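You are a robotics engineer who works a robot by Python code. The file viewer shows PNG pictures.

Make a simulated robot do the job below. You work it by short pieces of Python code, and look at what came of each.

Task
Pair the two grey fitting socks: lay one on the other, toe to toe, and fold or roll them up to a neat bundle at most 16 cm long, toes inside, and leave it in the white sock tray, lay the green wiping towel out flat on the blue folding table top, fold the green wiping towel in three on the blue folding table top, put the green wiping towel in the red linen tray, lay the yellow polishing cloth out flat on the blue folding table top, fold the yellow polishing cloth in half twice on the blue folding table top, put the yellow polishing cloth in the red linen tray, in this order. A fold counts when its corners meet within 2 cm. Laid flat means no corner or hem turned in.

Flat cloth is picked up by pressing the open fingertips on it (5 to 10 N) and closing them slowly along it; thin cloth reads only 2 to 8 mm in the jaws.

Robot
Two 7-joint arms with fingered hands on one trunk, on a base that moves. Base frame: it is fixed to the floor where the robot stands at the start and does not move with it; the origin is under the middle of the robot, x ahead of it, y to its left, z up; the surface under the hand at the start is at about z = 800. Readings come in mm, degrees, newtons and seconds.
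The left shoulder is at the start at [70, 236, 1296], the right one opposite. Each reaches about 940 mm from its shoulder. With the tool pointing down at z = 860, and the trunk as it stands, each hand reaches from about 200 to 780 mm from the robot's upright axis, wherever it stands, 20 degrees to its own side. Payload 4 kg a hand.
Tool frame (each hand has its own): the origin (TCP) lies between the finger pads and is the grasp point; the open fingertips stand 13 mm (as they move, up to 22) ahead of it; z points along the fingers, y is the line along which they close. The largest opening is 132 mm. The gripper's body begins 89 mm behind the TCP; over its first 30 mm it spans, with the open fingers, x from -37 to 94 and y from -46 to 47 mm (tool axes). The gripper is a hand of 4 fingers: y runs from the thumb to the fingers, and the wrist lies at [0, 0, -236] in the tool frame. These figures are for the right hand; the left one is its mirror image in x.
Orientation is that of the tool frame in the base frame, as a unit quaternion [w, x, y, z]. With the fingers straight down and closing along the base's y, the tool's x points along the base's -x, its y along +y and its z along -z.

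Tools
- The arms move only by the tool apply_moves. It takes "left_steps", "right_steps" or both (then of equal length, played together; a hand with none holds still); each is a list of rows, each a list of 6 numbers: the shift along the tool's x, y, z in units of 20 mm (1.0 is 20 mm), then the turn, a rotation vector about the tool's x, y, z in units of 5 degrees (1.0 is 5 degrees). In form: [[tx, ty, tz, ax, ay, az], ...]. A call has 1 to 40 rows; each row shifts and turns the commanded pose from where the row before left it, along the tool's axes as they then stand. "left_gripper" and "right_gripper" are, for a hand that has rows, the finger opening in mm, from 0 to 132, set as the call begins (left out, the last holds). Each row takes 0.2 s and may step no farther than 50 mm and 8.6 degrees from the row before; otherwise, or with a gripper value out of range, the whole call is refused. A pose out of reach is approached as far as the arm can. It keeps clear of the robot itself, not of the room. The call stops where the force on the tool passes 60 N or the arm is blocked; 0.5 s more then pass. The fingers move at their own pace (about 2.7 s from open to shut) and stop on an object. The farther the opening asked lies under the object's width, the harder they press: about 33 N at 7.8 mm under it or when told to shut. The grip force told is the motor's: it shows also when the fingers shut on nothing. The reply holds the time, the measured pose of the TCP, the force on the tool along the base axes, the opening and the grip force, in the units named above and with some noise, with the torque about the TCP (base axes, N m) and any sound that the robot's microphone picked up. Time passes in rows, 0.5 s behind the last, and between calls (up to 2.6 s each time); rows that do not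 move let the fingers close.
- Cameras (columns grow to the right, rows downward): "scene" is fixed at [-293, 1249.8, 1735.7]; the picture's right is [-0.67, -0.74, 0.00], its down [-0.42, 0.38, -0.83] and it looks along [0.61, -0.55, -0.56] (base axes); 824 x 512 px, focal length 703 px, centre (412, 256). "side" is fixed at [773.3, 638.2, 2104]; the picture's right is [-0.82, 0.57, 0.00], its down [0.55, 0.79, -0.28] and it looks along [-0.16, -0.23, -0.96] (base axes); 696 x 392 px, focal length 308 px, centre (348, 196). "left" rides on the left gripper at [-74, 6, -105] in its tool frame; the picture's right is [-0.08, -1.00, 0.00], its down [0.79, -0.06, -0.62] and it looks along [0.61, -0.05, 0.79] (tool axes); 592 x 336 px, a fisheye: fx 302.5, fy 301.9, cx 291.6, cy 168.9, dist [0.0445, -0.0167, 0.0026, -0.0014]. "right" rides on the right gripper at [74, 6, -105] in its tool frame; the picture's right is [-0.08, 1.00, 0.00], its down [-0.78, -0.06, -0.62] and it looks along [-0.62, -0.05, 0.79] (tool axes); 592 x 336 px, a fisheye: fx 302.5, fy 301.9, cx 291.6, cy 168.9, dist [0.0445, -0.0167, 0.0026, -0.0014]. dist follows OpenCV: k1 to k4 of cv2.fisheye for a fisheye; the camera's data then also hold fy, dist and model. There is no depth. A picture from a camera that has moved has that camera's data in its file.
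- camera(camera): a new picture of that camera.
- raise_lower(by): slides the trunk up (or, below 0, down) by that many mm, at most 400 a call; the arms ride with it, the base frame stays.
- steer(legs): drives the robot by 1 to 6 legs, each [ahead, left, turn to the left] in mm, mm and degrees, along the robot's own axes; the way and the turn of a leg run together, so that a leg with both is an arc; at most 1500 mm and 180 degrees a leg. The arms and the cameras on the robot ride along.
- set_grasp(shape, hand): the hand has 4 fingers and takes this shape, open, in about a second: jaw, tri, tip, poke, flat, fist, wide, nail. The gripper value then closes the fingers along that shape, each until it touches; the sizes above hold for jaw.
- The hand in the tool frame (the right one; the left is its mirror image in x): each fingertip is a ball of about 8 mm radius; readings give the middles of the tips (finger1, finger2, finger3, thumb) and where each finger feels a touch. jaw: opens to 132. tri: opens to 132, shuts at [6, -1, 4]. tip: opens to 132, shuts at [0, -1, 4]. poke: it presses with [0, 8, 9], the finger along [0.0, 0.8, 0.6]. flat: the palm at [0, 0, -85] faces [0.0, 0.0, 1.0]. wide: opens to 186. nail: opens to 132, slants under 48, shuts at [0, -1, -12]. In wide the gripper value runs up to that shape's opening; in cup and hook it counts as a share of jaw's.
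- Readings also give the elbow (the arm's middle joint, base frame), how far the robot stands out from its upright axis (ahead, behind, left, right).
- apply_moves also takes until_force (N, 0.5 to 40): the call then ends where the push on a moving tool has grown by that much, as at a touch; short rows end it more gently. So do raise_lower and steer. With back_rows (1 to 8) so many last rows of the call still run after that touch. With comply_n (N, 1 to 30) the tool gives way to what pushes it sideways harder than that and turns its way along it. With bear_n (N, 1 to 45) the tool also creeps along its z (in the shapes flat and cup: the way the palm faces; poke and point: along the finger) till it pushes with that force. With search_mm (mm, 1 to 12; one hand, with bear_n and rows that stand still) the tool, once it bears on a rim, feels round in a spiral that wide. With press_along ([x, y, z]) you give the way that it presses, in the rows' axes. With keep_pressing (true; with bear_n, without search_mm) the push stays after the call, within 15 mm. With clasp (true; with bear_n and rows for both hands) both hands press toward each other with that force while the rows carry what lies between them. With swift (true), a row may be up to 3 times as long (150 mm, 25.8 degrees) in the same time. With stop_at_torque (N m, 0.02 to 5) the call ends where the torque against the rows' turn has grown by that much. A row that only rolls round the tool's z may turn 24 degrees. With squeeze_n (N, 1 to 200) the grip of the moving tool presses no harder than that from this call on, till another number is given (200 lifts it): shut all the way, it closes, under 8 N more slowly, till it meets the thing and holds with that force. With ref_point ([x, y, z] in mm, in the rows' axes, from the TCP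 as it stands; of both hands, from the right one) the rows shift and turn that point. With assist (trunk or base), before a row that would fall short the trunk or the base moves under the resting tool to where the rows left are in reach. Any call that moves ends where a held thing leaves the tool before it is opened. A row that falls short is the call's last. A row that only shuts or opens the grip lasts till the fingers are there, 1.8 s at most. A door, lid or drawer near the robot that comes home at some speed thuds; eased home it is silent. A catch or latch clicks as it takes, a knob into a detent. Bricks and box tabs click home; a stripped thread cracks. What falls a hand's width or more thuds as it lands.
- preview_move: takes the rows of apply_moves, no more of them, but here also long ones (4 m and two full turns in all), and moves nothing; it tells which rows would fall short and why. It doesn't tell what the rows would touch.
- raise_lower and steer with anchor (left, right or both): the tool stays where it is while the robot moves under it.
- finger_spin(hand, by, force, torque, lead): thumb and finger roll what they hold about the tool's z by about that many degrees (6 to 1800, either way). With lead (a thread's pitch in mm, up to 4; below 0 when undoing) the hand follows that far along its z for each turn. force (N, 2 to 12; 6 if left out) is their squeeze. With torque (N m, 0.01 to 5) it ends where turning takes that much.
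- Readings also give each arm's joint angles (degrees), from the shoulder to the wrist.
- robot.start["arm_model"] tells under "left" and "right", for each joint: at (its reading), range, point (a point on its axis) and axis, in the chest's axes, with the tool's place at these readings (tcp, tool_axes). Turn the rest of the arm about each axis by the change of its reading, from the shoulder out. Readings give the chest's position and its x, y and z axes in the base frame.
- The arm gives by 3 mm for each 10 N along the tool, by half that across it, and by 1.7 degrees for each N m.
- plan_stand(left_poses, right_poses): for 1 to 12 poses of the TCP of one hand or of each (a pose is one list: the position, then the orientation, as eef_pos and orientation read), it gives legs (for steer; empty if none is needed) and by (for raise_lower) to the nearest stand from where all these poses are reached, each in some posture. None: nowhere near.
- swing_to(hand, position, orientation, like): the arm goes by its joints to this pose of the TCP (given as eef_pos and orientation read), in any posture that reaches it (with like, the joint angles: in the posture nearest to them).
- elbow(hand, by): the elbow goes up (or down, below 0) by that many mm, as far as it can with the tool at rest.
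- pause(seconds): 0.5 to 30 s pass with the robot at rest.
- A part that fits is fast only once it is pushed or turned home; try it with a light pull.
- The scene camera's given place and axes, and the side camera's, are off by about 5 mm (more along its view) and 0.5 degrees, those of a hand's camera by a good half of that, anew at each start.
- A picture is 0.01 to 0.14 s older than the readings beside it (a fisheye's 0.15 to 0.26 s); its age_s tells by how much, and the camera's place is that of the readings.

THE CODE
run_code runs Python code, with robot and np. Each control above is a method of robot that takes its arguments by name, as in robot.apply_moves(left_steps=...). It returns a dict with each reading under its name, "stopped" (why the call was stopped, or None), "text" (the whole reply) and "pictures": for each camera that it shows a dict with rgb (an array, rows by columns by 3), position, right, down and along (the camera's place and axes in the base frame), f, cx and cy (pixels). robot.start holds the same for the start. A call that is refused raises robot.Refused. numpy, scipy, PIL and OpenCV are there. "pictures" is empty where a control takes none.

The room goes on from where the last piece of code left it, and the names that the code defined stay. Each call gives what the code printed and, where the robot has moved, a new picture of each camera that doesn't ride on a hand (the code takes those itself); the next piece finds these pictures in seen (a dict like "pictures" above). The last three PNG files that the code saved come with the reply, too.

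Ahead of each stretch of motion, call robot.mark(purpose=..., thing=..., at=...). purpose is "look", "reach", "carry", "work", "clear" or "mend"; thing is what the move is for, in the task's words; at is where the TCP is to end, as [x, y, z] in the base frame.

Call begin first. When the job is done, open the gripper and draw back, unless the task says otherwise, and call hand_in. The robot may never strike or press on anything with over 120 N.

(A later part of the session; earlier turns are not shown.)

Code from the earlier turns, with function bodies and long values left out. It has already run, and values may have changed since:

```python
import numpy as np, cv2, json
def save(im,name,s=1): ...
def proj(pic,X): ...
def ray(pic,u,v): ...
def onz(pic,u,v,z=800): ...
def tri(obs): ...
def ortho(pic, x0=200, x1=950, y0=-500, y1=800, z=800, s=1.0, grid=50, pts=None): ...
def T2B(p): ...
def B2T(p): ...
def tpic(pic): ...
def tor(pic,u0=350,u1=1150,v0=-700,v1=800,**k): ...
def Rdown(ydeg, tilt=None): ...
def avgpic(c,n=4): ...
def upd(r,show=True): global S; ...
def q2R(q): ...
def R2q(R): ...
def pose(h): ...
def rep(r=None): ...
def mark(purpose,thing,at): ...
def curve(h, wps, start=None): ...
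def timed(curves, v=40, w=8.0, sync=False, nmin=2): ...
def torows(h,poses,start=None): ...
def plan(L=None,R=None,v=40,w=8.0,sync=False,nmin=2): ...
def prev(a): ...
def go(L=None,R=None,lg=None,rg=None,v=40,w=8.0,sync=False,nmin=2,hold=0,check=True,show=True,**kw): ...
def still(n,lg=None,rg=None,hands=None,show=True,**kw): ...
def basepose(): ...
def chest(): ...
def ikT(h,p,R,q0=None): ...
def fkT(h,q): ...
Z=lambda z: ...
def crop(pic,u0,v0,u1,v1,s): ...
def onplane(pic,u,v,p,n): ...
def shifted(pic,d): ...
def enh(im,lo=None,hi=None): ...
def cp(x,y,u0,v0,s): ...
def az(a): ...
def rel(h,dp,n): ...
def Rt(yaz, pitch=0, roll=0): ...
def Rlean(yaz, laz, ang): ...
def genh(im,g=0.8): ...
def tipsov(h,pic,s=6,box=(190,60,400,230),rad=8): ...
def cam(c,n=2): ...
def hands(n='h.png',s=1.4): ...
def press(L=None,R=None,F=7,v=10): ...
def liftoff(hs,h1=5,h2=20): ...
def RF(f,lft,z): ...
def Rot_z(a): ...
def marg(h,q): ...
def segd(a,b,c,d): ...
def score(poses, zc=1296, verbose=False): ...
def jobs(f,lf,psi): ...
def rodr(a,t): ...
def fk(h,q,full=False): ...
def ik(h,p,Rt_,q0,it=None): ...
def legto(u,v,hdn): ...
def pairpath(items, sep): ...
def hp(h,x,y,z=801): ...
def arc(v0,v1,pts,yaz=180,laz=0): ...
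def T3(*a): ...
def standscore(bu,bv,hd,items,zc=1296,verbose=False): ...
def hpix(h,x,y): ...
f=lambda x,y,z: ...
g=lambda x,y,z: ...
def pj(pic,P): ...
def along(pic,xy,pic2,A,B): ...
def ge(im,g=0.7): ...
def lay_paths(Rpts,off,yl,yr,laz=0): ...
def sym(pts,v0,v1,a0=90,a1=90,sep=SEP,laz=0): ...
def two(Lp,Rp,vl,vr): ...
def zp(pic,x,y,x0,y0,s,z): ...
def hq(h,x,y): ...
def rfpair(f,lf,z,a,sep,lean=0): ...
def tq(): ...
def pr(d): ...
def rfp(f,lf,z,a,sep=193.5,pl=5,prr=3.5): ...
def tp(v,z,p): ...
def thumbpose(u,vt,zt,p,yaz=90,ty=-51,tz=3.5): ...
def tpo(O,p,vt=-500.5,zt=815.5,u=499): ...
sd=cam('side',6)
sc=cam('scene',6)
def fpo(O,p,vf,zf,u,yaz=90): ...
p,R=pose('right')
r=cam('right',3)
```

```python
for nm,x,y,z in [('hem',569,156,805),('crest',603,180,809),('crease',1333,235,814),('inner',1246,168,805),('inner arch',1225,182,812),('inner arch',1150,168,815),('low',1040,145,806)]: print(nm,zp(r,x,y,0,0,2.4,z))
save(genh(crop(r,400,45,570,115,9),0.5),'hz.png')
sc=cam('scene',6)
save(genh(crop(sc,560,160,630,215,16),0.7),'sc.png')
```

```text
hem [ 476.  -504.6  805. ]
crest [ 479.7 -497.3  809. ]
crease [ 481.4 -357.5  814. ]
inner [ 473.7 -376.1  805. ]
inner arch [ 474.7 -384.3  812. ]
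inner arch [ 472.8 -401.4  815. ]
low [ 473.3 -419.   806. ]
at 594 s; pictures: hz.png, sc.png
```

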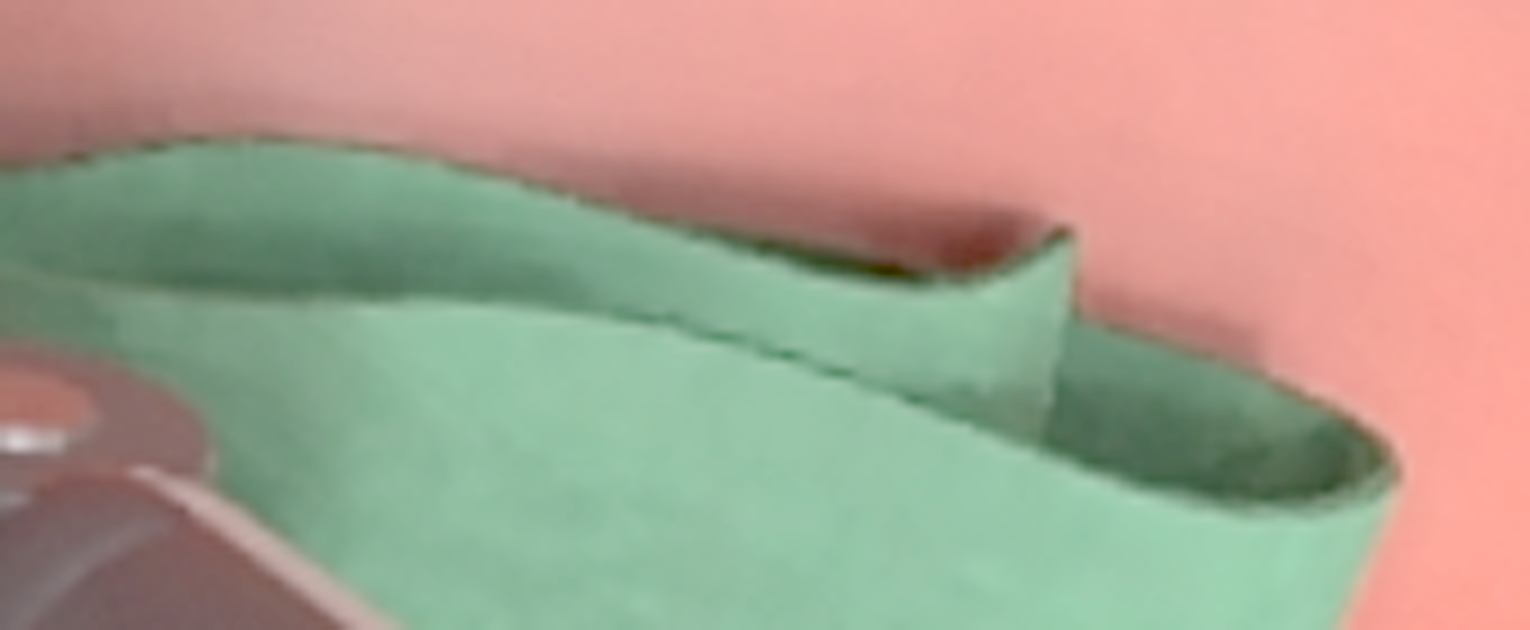

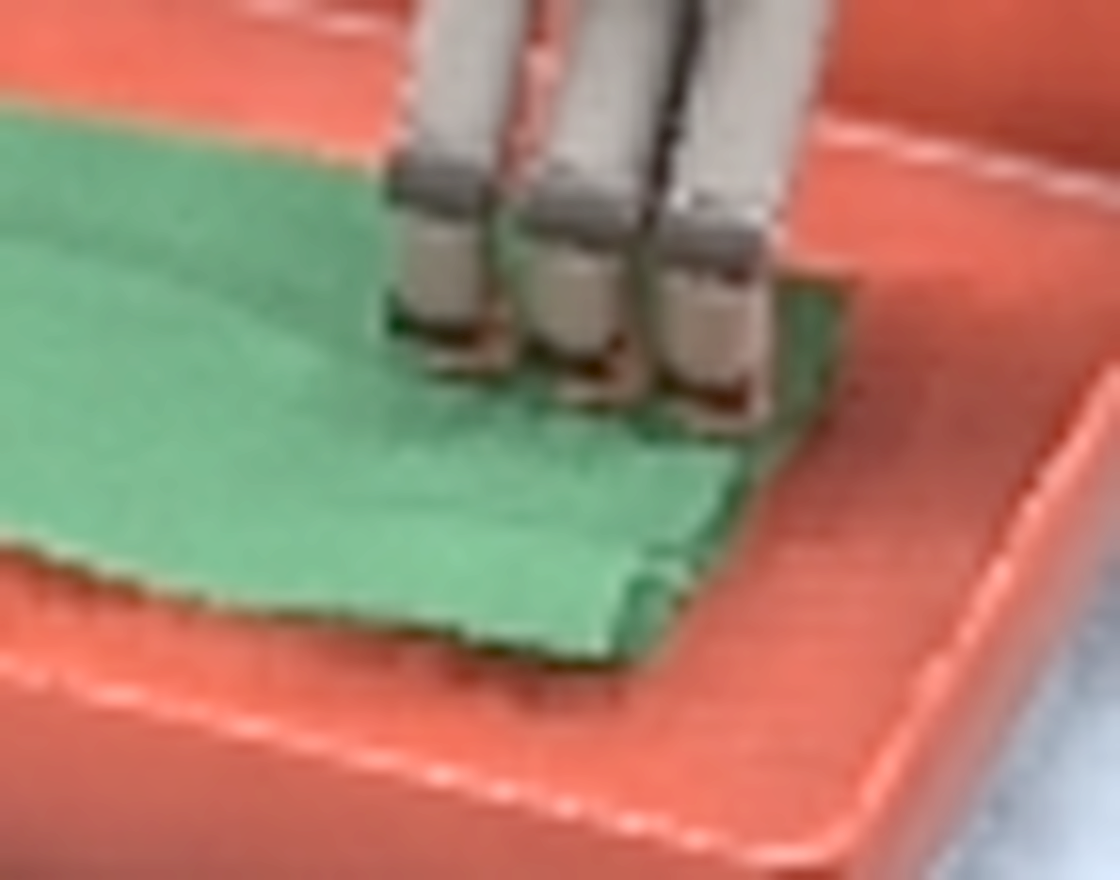

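```python
mark('mend','green wiping towel',[470,-360,836])
p,R=pose('right')
go(R=[(p+Z(16),R),((492,-440,862),Rt(90,2)),tpo(40,12,-398,842,472),tpo(40,13,-394,830,470)],v=20,w=5)
r=cam('right',5)
save(genh(crop(r,40,70,350,220,4.8),0.5),'hz.png');tq()
```

```text
t 595.8 stopped: None
   > right joints allow a turn about the tool's z of: [150.0, -210.0]
   > stops so far: 1, the hardest at 92 N
  left [ 708.6 -445.4  827.6] yaz 90.1 z [ 0.    0.14 -0.99] F [-1.2  0.4  3.8] open 83.8 grip 0.0 q [84, -5, -137, 29, -67, 36, -84]
  right [ 470.4 -366.4  838.5] yaz 90.1 z [ 0.01  0.22 -0.98] F [ 0.2 -0.4  1.3] open 40.5 grip 0.1 q [86, 13, -112, 91, -62, 8, 24]
left tq [ 0.16 -0.03 -0.04] Fz 3.8 tips [[-22.5, 49.9, 5.0], [-0.1, 49.5, 4.9], [23.0, 48.4, 4.9], [1.0, -51.2, 4.3]]
right tq [ 0.03 -0.02 -0.  ] Fz 1.3 tips [[22.6, 28.4, 4.7], [0.0, 28.0, 5.0], [-23.1, 28.7, 4.9], [0.6, -30.0, 4.2]]
at 596 s; pictures: scene, side, hz.png
```

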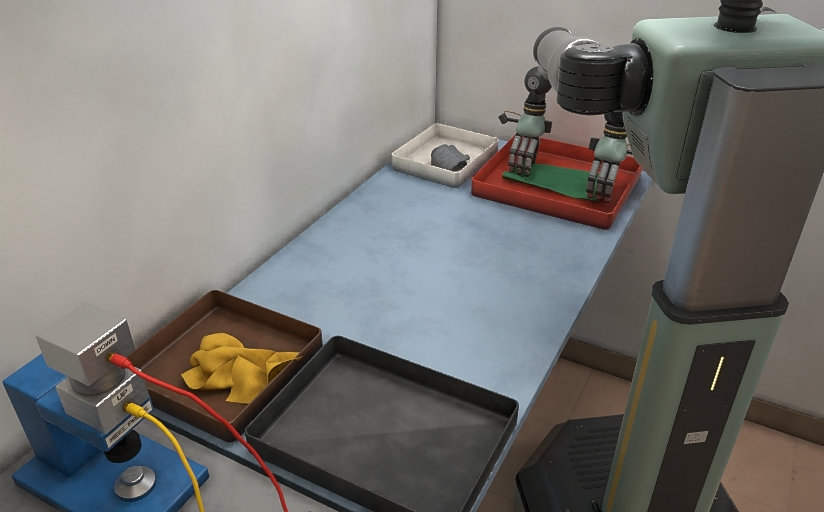

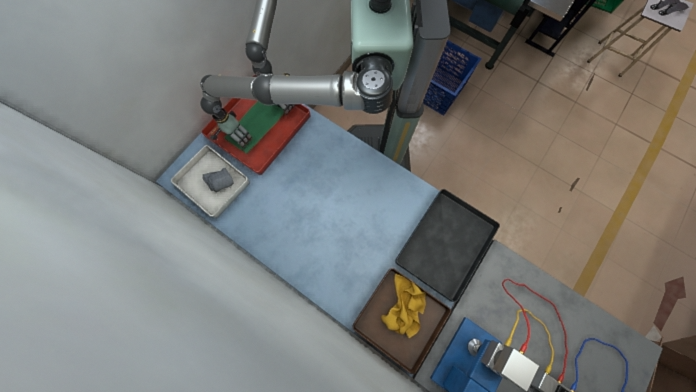

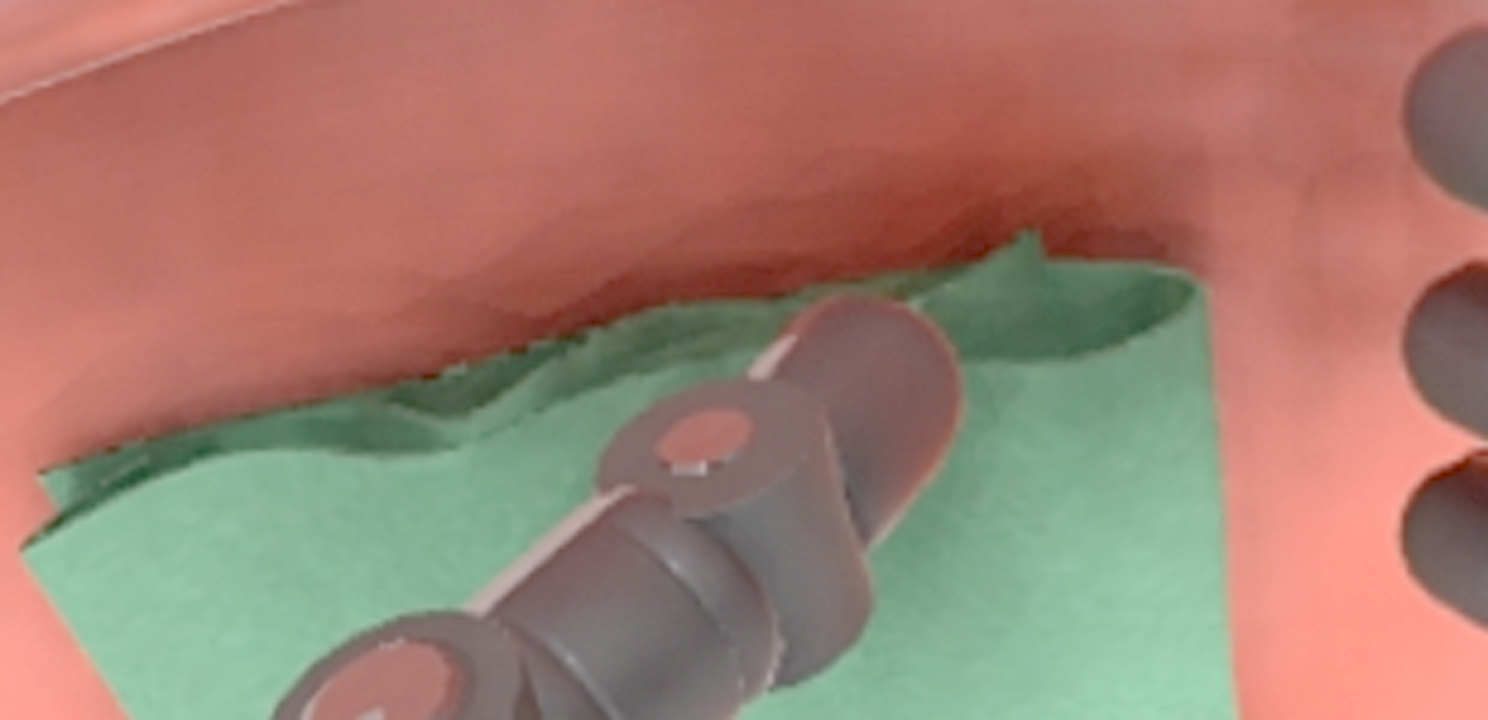

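```python
for nm,x,y,z in [('hem',38,474,805),('crest',22,547,813),('crease',1205,290,813),('inner',1036,229,805),('inner edge',960,280,810),('inner edge2',915,303,813),('bottom edge',1100,262,805),('bottom edge',880,280,805),('top edge',1020,362,822),('hump',440,415,814)]: print(nm,zp(r,x,y,40,70,4.8,z))
p,R=pose('right');print((p+R@np.array([0.3,-30,4])).round(1))
```

```text
hem [ 474.8 -501.9  805. ]
crest [ 479.4 -503.6  813. ]
crease [ 479.5 -359.7  813. ]
inner [ 472.9 -376.1  805. ]
inner edge [ 474.5 -385.1  810. ]
inner edge2 [ 474.5 -390.1  813. ]
bottom edge [ 478.4 -369.7  805. ]
bottom edge [ 475.4 -393.7  805. ]
top edge [ 478.3 -380.7  822. ]
hump [ 475.1 -442.6  814. ]
[ 470.1 -394.7  828. ]
at 596 s; pictures: none, as the robot has not moved
```

```python
mark('mend','green wiping towel',[470,-346,825])
go(R=[tpo(40,13,-390,821,469.7),tpo(40,13,-386,817,469.7),tpo(40,13,-378,815.2,469.7),tpo(40,13,-373,815,469.7)],v=3)
r=cam('right',2);im0=genh(crop(r,20,70,330,220,4.8),0.5)
go(R=[tpo(40,13,-372,824,468),tpo(40,13,-392,848,470)],v=10)
r=cam('right',4)
save(np.vstack([im0,genh(crop(r,60,50,370,200,4.8),0.5)]),'hz.png')
```

```text
t 598.3 stopped: None
   > right_touch: [-, -, -, [3.5, -33.5, 14.3]]
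   > right joints allow a turn about the tool's z of: [150.0, -220.0]
   > stops so far: 1, the hardest at 92 N
  left [ 708.6 -445.2  827.6] yaz 90.1 z [ 0.    0.14 -0.99] F [0.2 0.  3.3] open 83.8 grip 0.1 q [84, -5, -137, 29, -67, 36, -84]
  right [ 468.5 -345.2  825.5] yaz 89.7 z [ 0.    0.23 -0.97] F [-0.7  0.1  0.7] open 40.7 grip 0.1 q [84, 12, -112, 92, -61, 5, 26]
t 600.1 stopped: None
   > right joints allow a turn about the tool's z of: [150.0, -220.0]
   > stops so far: 1, the hardest at 92 N
  left [ 708.6 -445.2  827.5] yaz 90.1 z [ 0.    0.14 -0.99] F [-0.2  0.6  3.3] open 83.8 grip 0.1 q [84, -5, -137, 29, -67, 36, -84]
  right [ 471.9 -361.1  856.7] yaz 89.8 z [-0.    0.22 -0.97] F [ 0.2 -0.5 -0.3] open 40.2 grip 0.0 q [88, 13, -110, 92, -64, 9, 26]
at 600 s; pictures: scene, side, hz.png
```

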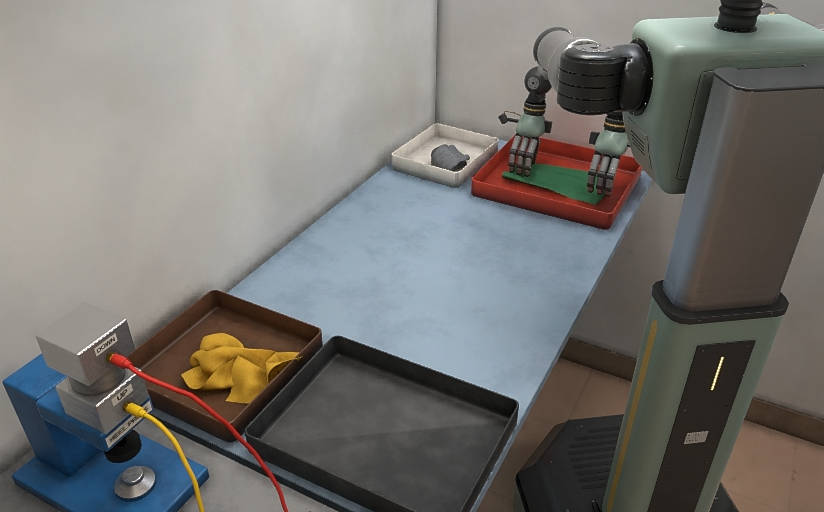

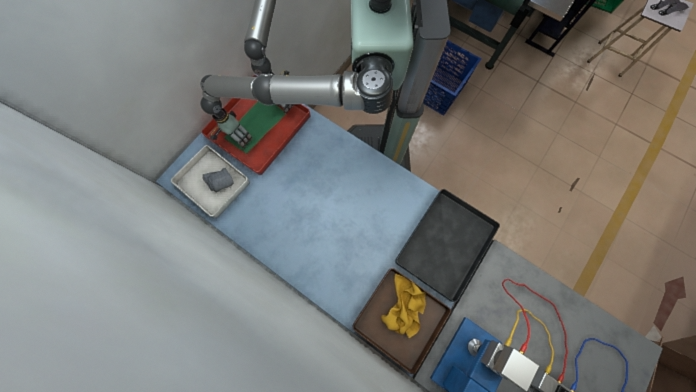

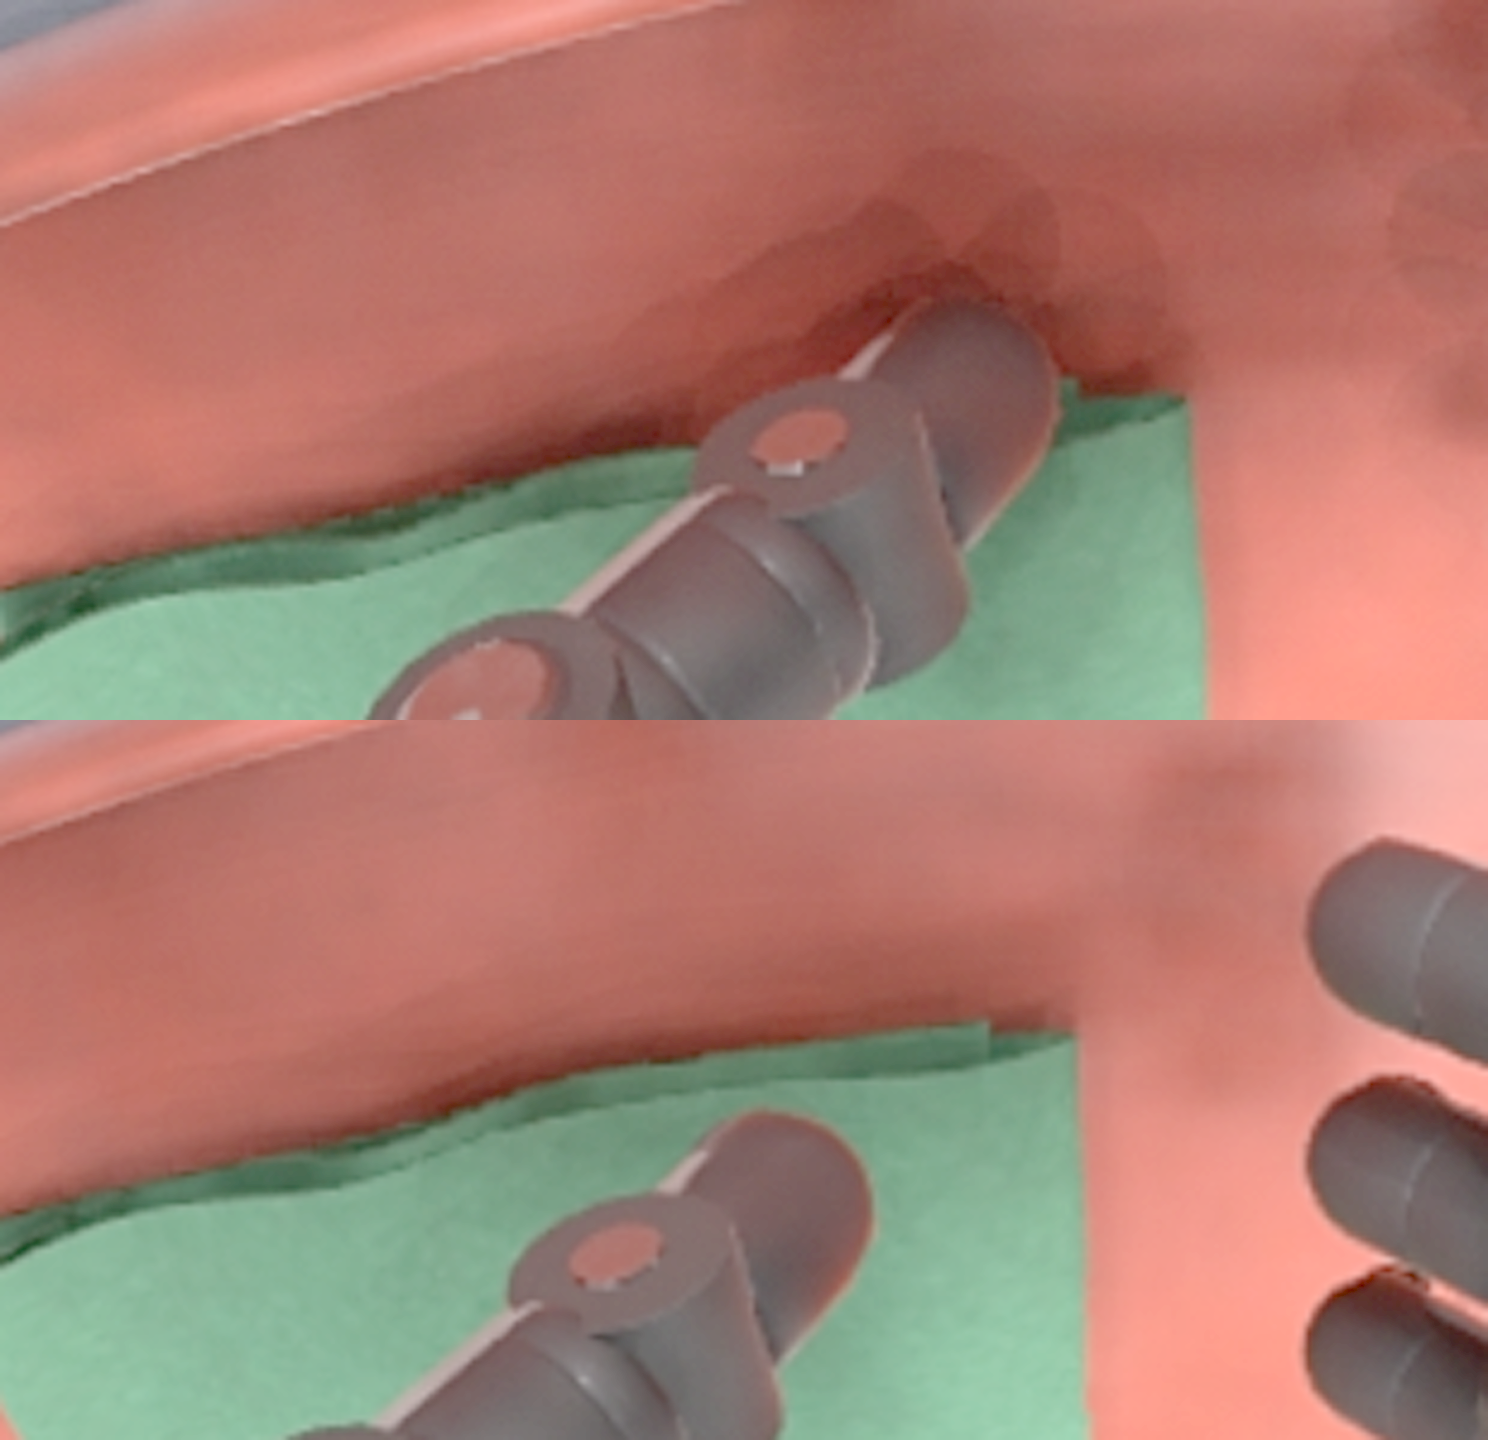

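```python
for nm,x,y,z in [('inner',990,1020-720,807),('crease',1077,1035-720,809)]: print(nm,zp(r,x,y,60,50,4.8,z))
save(genh(crop(r,10,70,320,220,4.8),0.5),'hz.png')
l=cam('left',4);save(genh(crop(l,100,15,480,125,4),0.5),'lz.png')
```

```text
inner [ 477.7 -364.6  807. ]
crease [ 480.8 -354.7  809. ]
at 600 s; pictures: hz.png, lz.png
```

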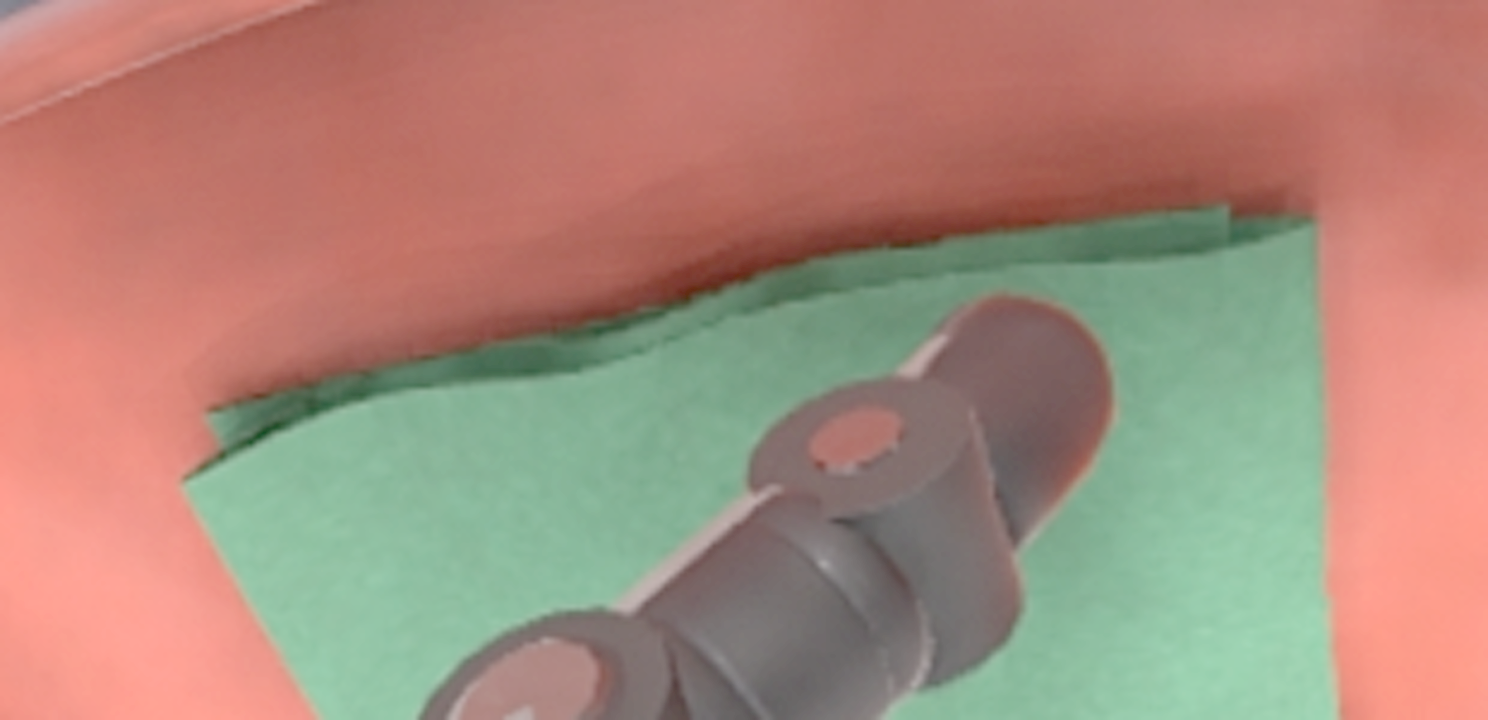

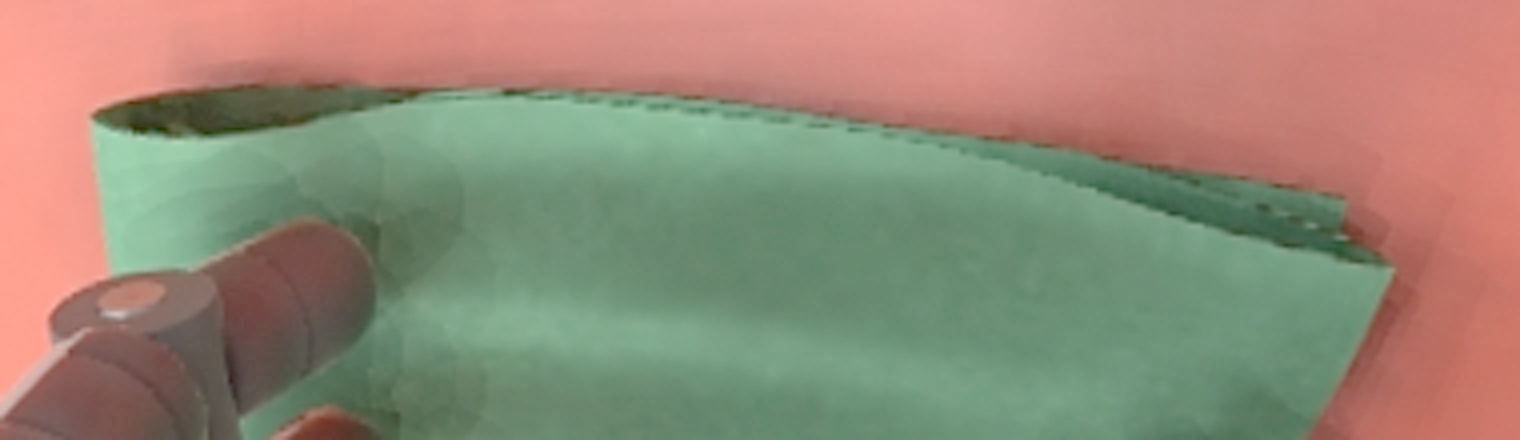

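```python
mark('clear','green wiping towel',[600,-380,920])
p,R=pose('left')
go(L=[(p+np.array([0,1,12.]),R),((712,-425,880),Rt(90,3)),((715,-400,915),Rdown(90))],R=[((474,-362,868),Rt(90,11)),((490,-385,895),Rt(90,5)),((505,-400,915),Rdown(90))],v=22,sync=True)
l=cam('left',4);r=cam('right',4);sc=cam('scene',4)
save(genh(np.hstack([l['rgb'],r['rgb']]),0.6),'h.png',1.4)
save(genh(crop(sc,480,130,630,220,10),0.7),'sc.png')
```

```text
t 601.7 stopped: None
   > left joints allow a turn about the tool's z of: [110.0, -250.0]
   > right joints allow a turn about the tool's z of: [140.0, -220.0]
   > stops so far: 1, the hardest at 92 N
  left [ 715.  -396.1  913.4] yaz 89.9 z [ 0.  0. -1.] F [-0.2 -0.2  0.4] open 83.8 grip 0.1 q [98, 23, -117, 75, -69, 13, -73]
  right [ 504.1 -401.1  918.2] yaz 90.4 z [-0. -0. -1.] F [-0.2  0.2  0.6] open 40.2 grip 0.0 q [96, 7, -109, 91, -72, 6, 29]
at 602 s; pictures: scene, side, h.png, sc.png
```

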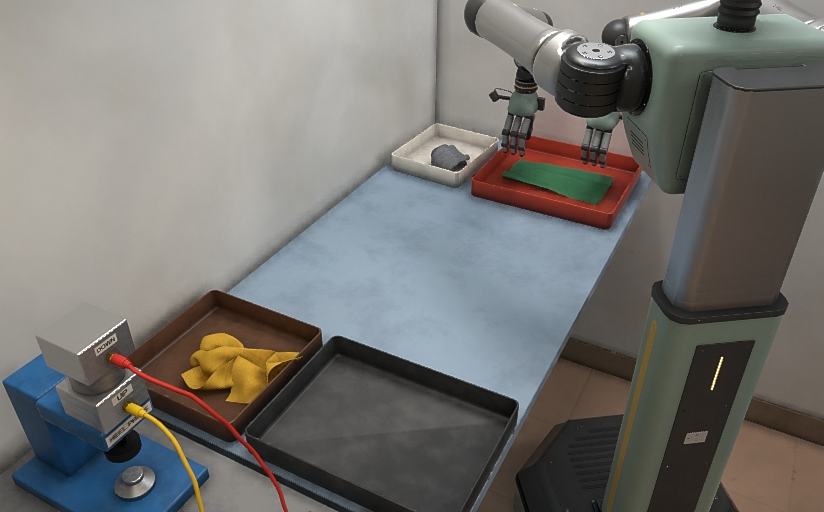

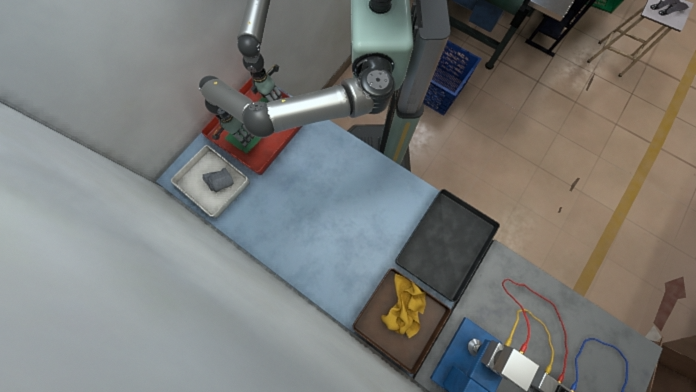

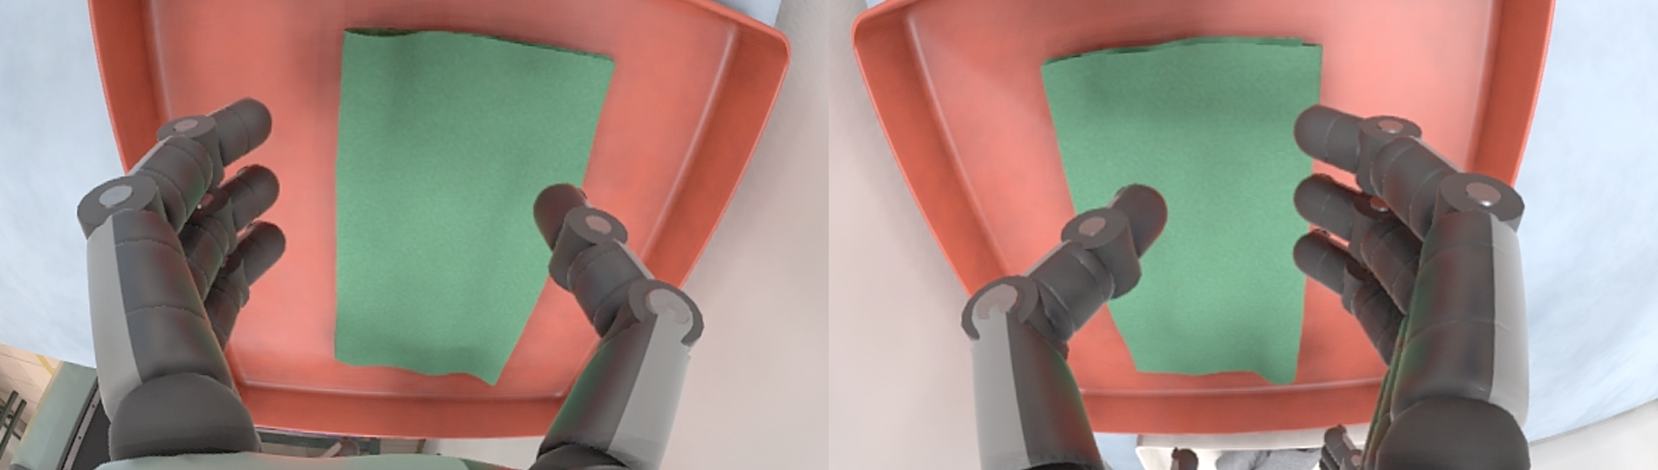

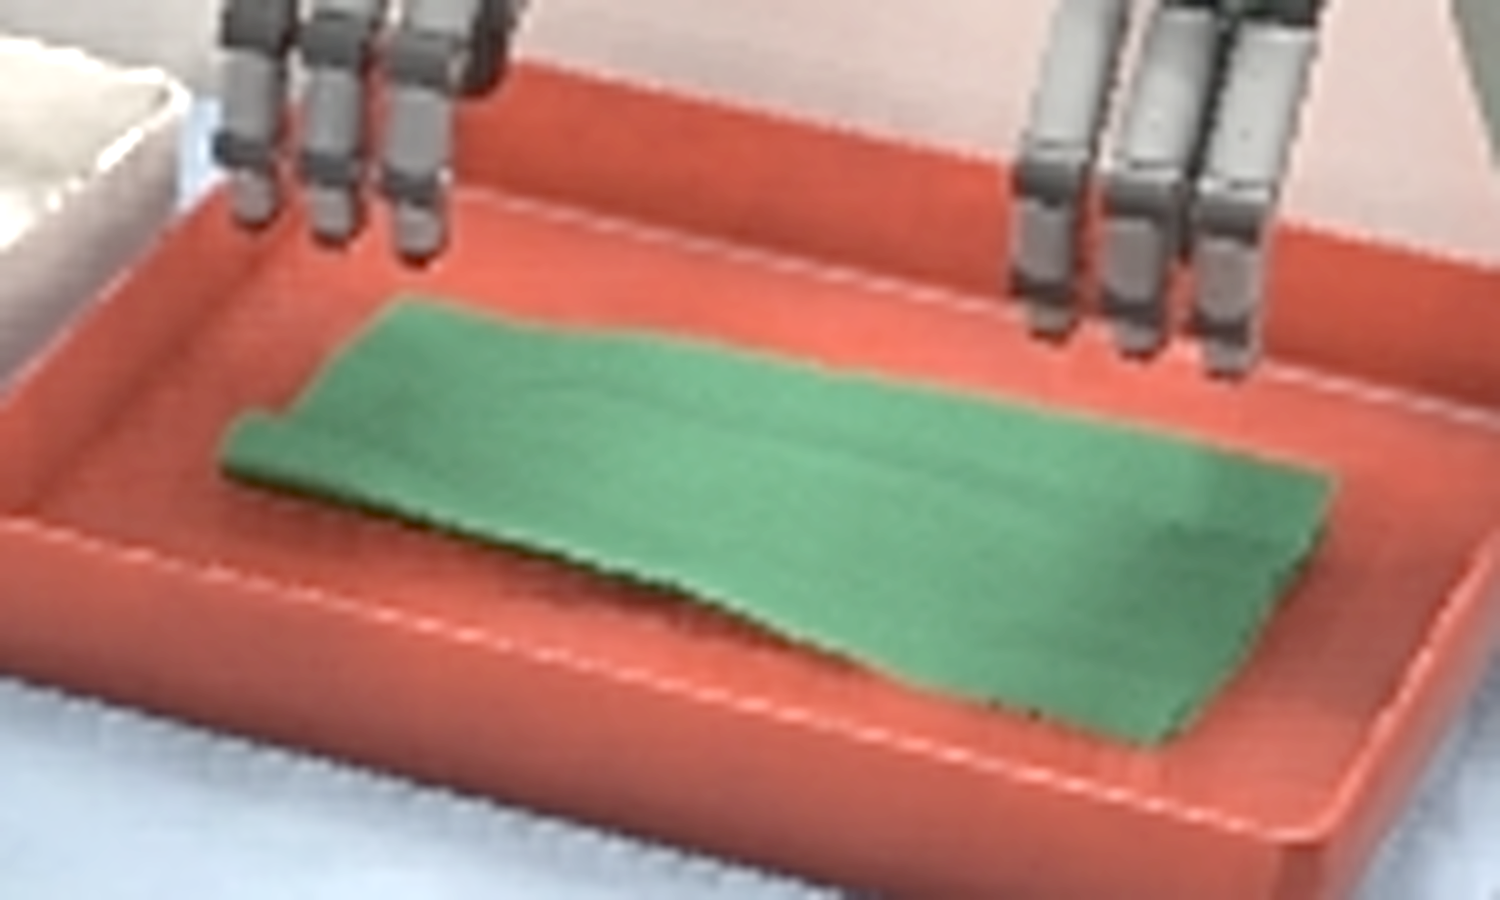

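```python
l=cam('left',10);r=cam('right',6)
save(genh(np.vstack([crop(l,235,8,335,45,15),crop(l,355,18,455,55,15)]),0.4),'lz.png')
print('L crease',T3(hq('l',344,31),hq('r',1296,383)),'L crest',T3(hq('l',614,62),hq('r',1137,371)),'hem',hp('l',608,56,805).round())
print('R crease',T3(hq('r',1323,45),hq('l',335,358)),'R crest',T3(hq('r',1041,67),hq('l',494,385)),'hem',hp('r',1050,57,805).round())
```

```text
L crease [ 748.6 -367.2  828.5] L crest [ 745.9 -506.3  811.7] hem [ 748. -502.  805.]
R crease [ 482.3 -354.1  808.8] R crest [ 474.5 -493.3  826.8] hem [ 475. -500.  805.]
at 602 s; pictures: lz.png
```

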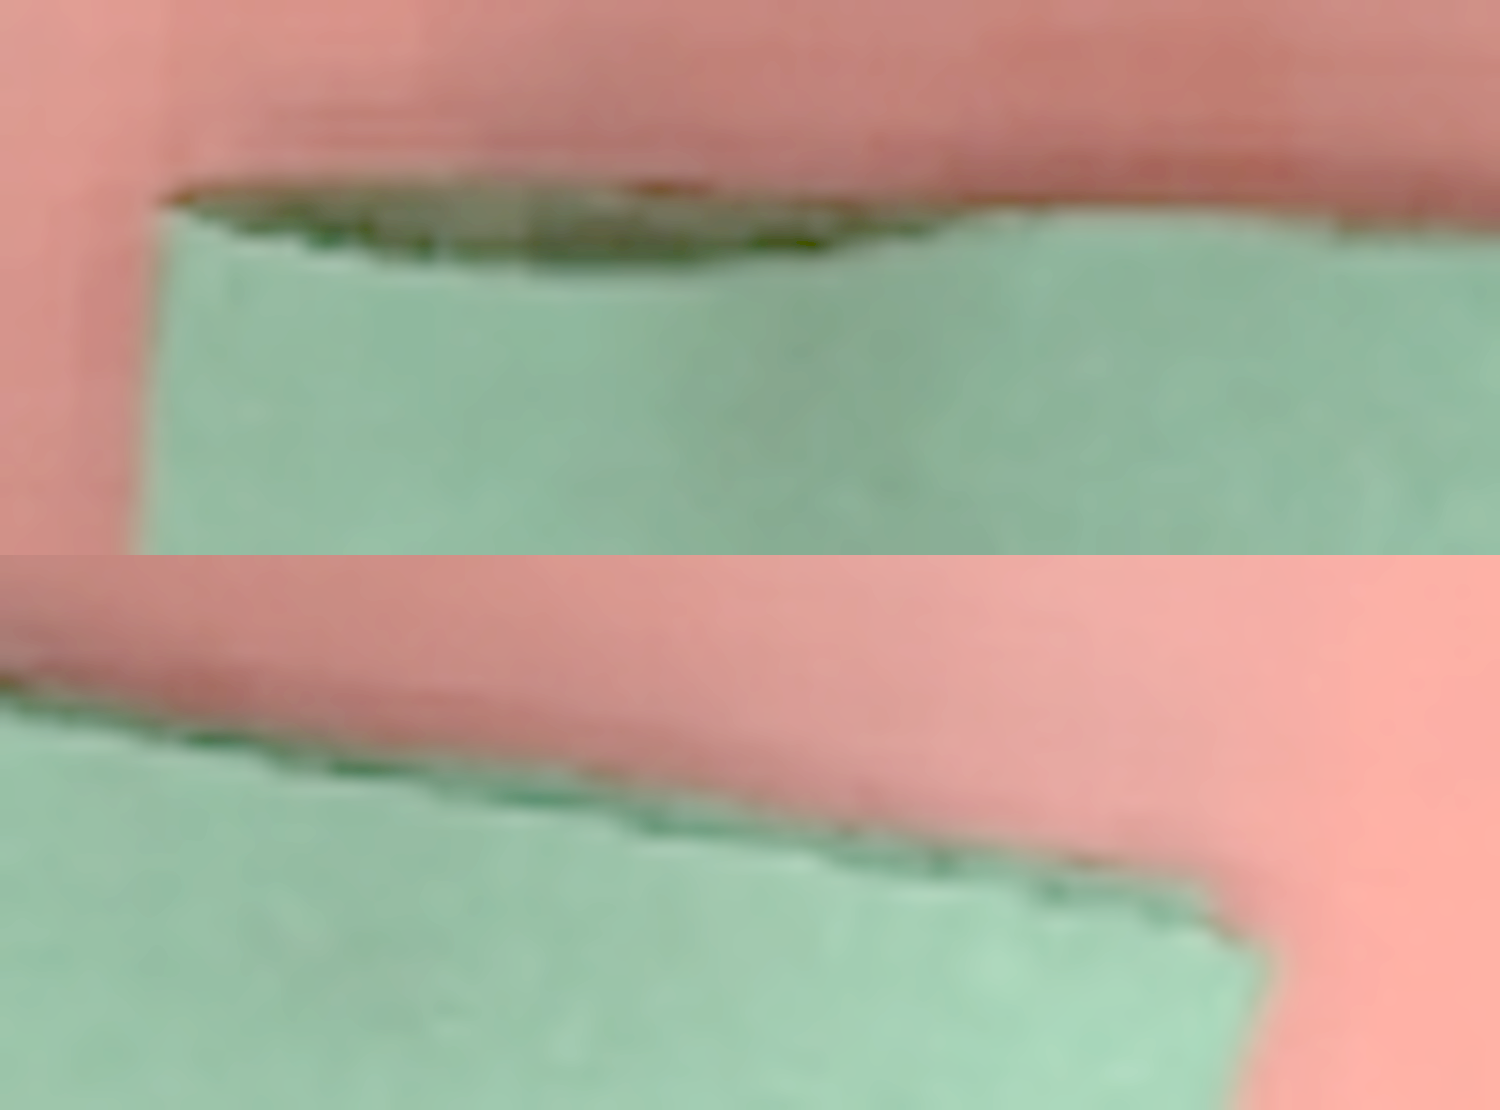

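```python
print(T3(hq('r',1041,67),(sc,)+cp(1338,478,480,130,10)),T3(hq('r',1041,67),hq('l',494,385),(sc,)+cp(1338,478,480,130,10)))
print(T3(hq('l',614,62),(sc,)+cp(398,298,480,130,10)))
print(prev(plan([((765,-368,885),Rlean(90,180,25))],[tpo(40,13,-491,845,484)],20,5,True,2)))
```

```text
[ 472.1 -498.7  821.6] [ 471.2 -494.4  824.3]
[ 745.2 -505.6  808.1]
True
at 602 s; pictures: scene, side
```

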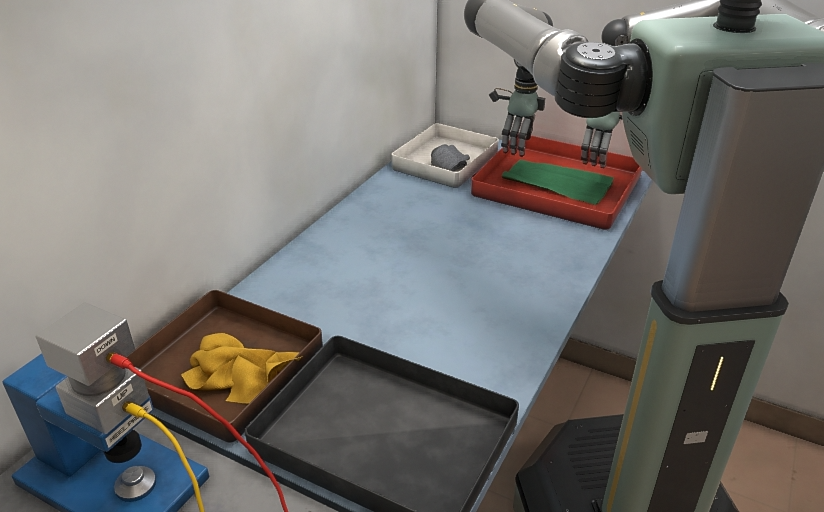

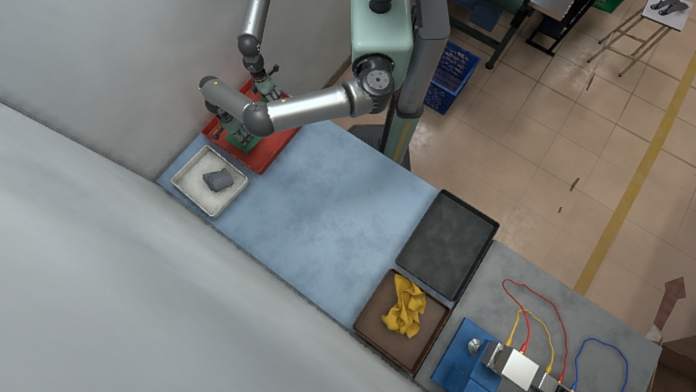

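```python
mark('work','green wiping towel',[479,-472,826])
go(L=[((745,-380,900),Rlean(90,180,14)),((765,-368,885),Rlean(90,180,25)),((765,-368,885),Rlean(90,180,25))],R=[tpo(40,9,-480,865,486),tpo(40,12,-494,838,479),tpo(40,12,-497,829,479)],v=22,w=6,sync=True,show=False)
press(R=tpo(40,12,-501,816.5,479.5),F=2.5,v=5)
l=cam('left',5)
save(genh(l['rgb'],0.55),'h.png',2.4)
go(R=[tpo(40,12,-501,830,479.5),tpo(40,6,-470,890,500)],v=20)
r=cam('right',3);sc=cam('scene',4)
save(genh(r['rgb'],0.55),'r.png',2)
save(genh(crop(sc,480,130,630,220,10),0.7),'sc.png')
```

```text
t 607.3 stopped: None
   > left_mean force: [0.2, -0.03, 0.46]
   > right_mean force: [0.12, -0.07, 3.24]
   > right_touch: [-, -, -, [0.1, -33.4, 14.7]]
   > right joints allow a turn about the tool's z of: [180.0, -200.0]
   > stops so far: 1, the hardest at 92 N
  left [ 764.4 -367.5  884.4] yaz 90.0 z [-0.42  0.01 -0.91] F [ 0.1 -0.3 -0.1] open 83.8 grip 0.1 q [89, 18, -129, 39, -68, 53, -102]
  right [ 480.8 -472.8  824.7] yaz 90.0 z [ 0.    0.21 -0.98] F [-0.2  0.5  2.3] open 39.2 grip 0.1 q [86, 12, -116, 72, -62, 16, 7]
right torque in tool axes [ 0.06 -0.01 -0.  ]
t 608.8 stopped: None
   > right joints allow a turn about the tool's z of: [160.0, -210.0]
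   > stops so far: 1, the hardest at 92 N
  left [ 764.4 -367.   884.5] yaz 90.0 z [-0.42  0.01 -0.91] F [0.3 0.2 0.1] open 83.8 grip 0.1 q [89, 18, -129, 39, -68, 53, -101]
  right [ 499.1 -441.4  896.1] yaz 90.0 z [ 0.    0.11 -0.99] F [ 0.   0.3 -0.2] open 40.2 grip 0.0 q [93, 11, -110, 83, -69, 11, 19]
at 609 s; pictures: scene, side, h.png, r.png, sc.png
```

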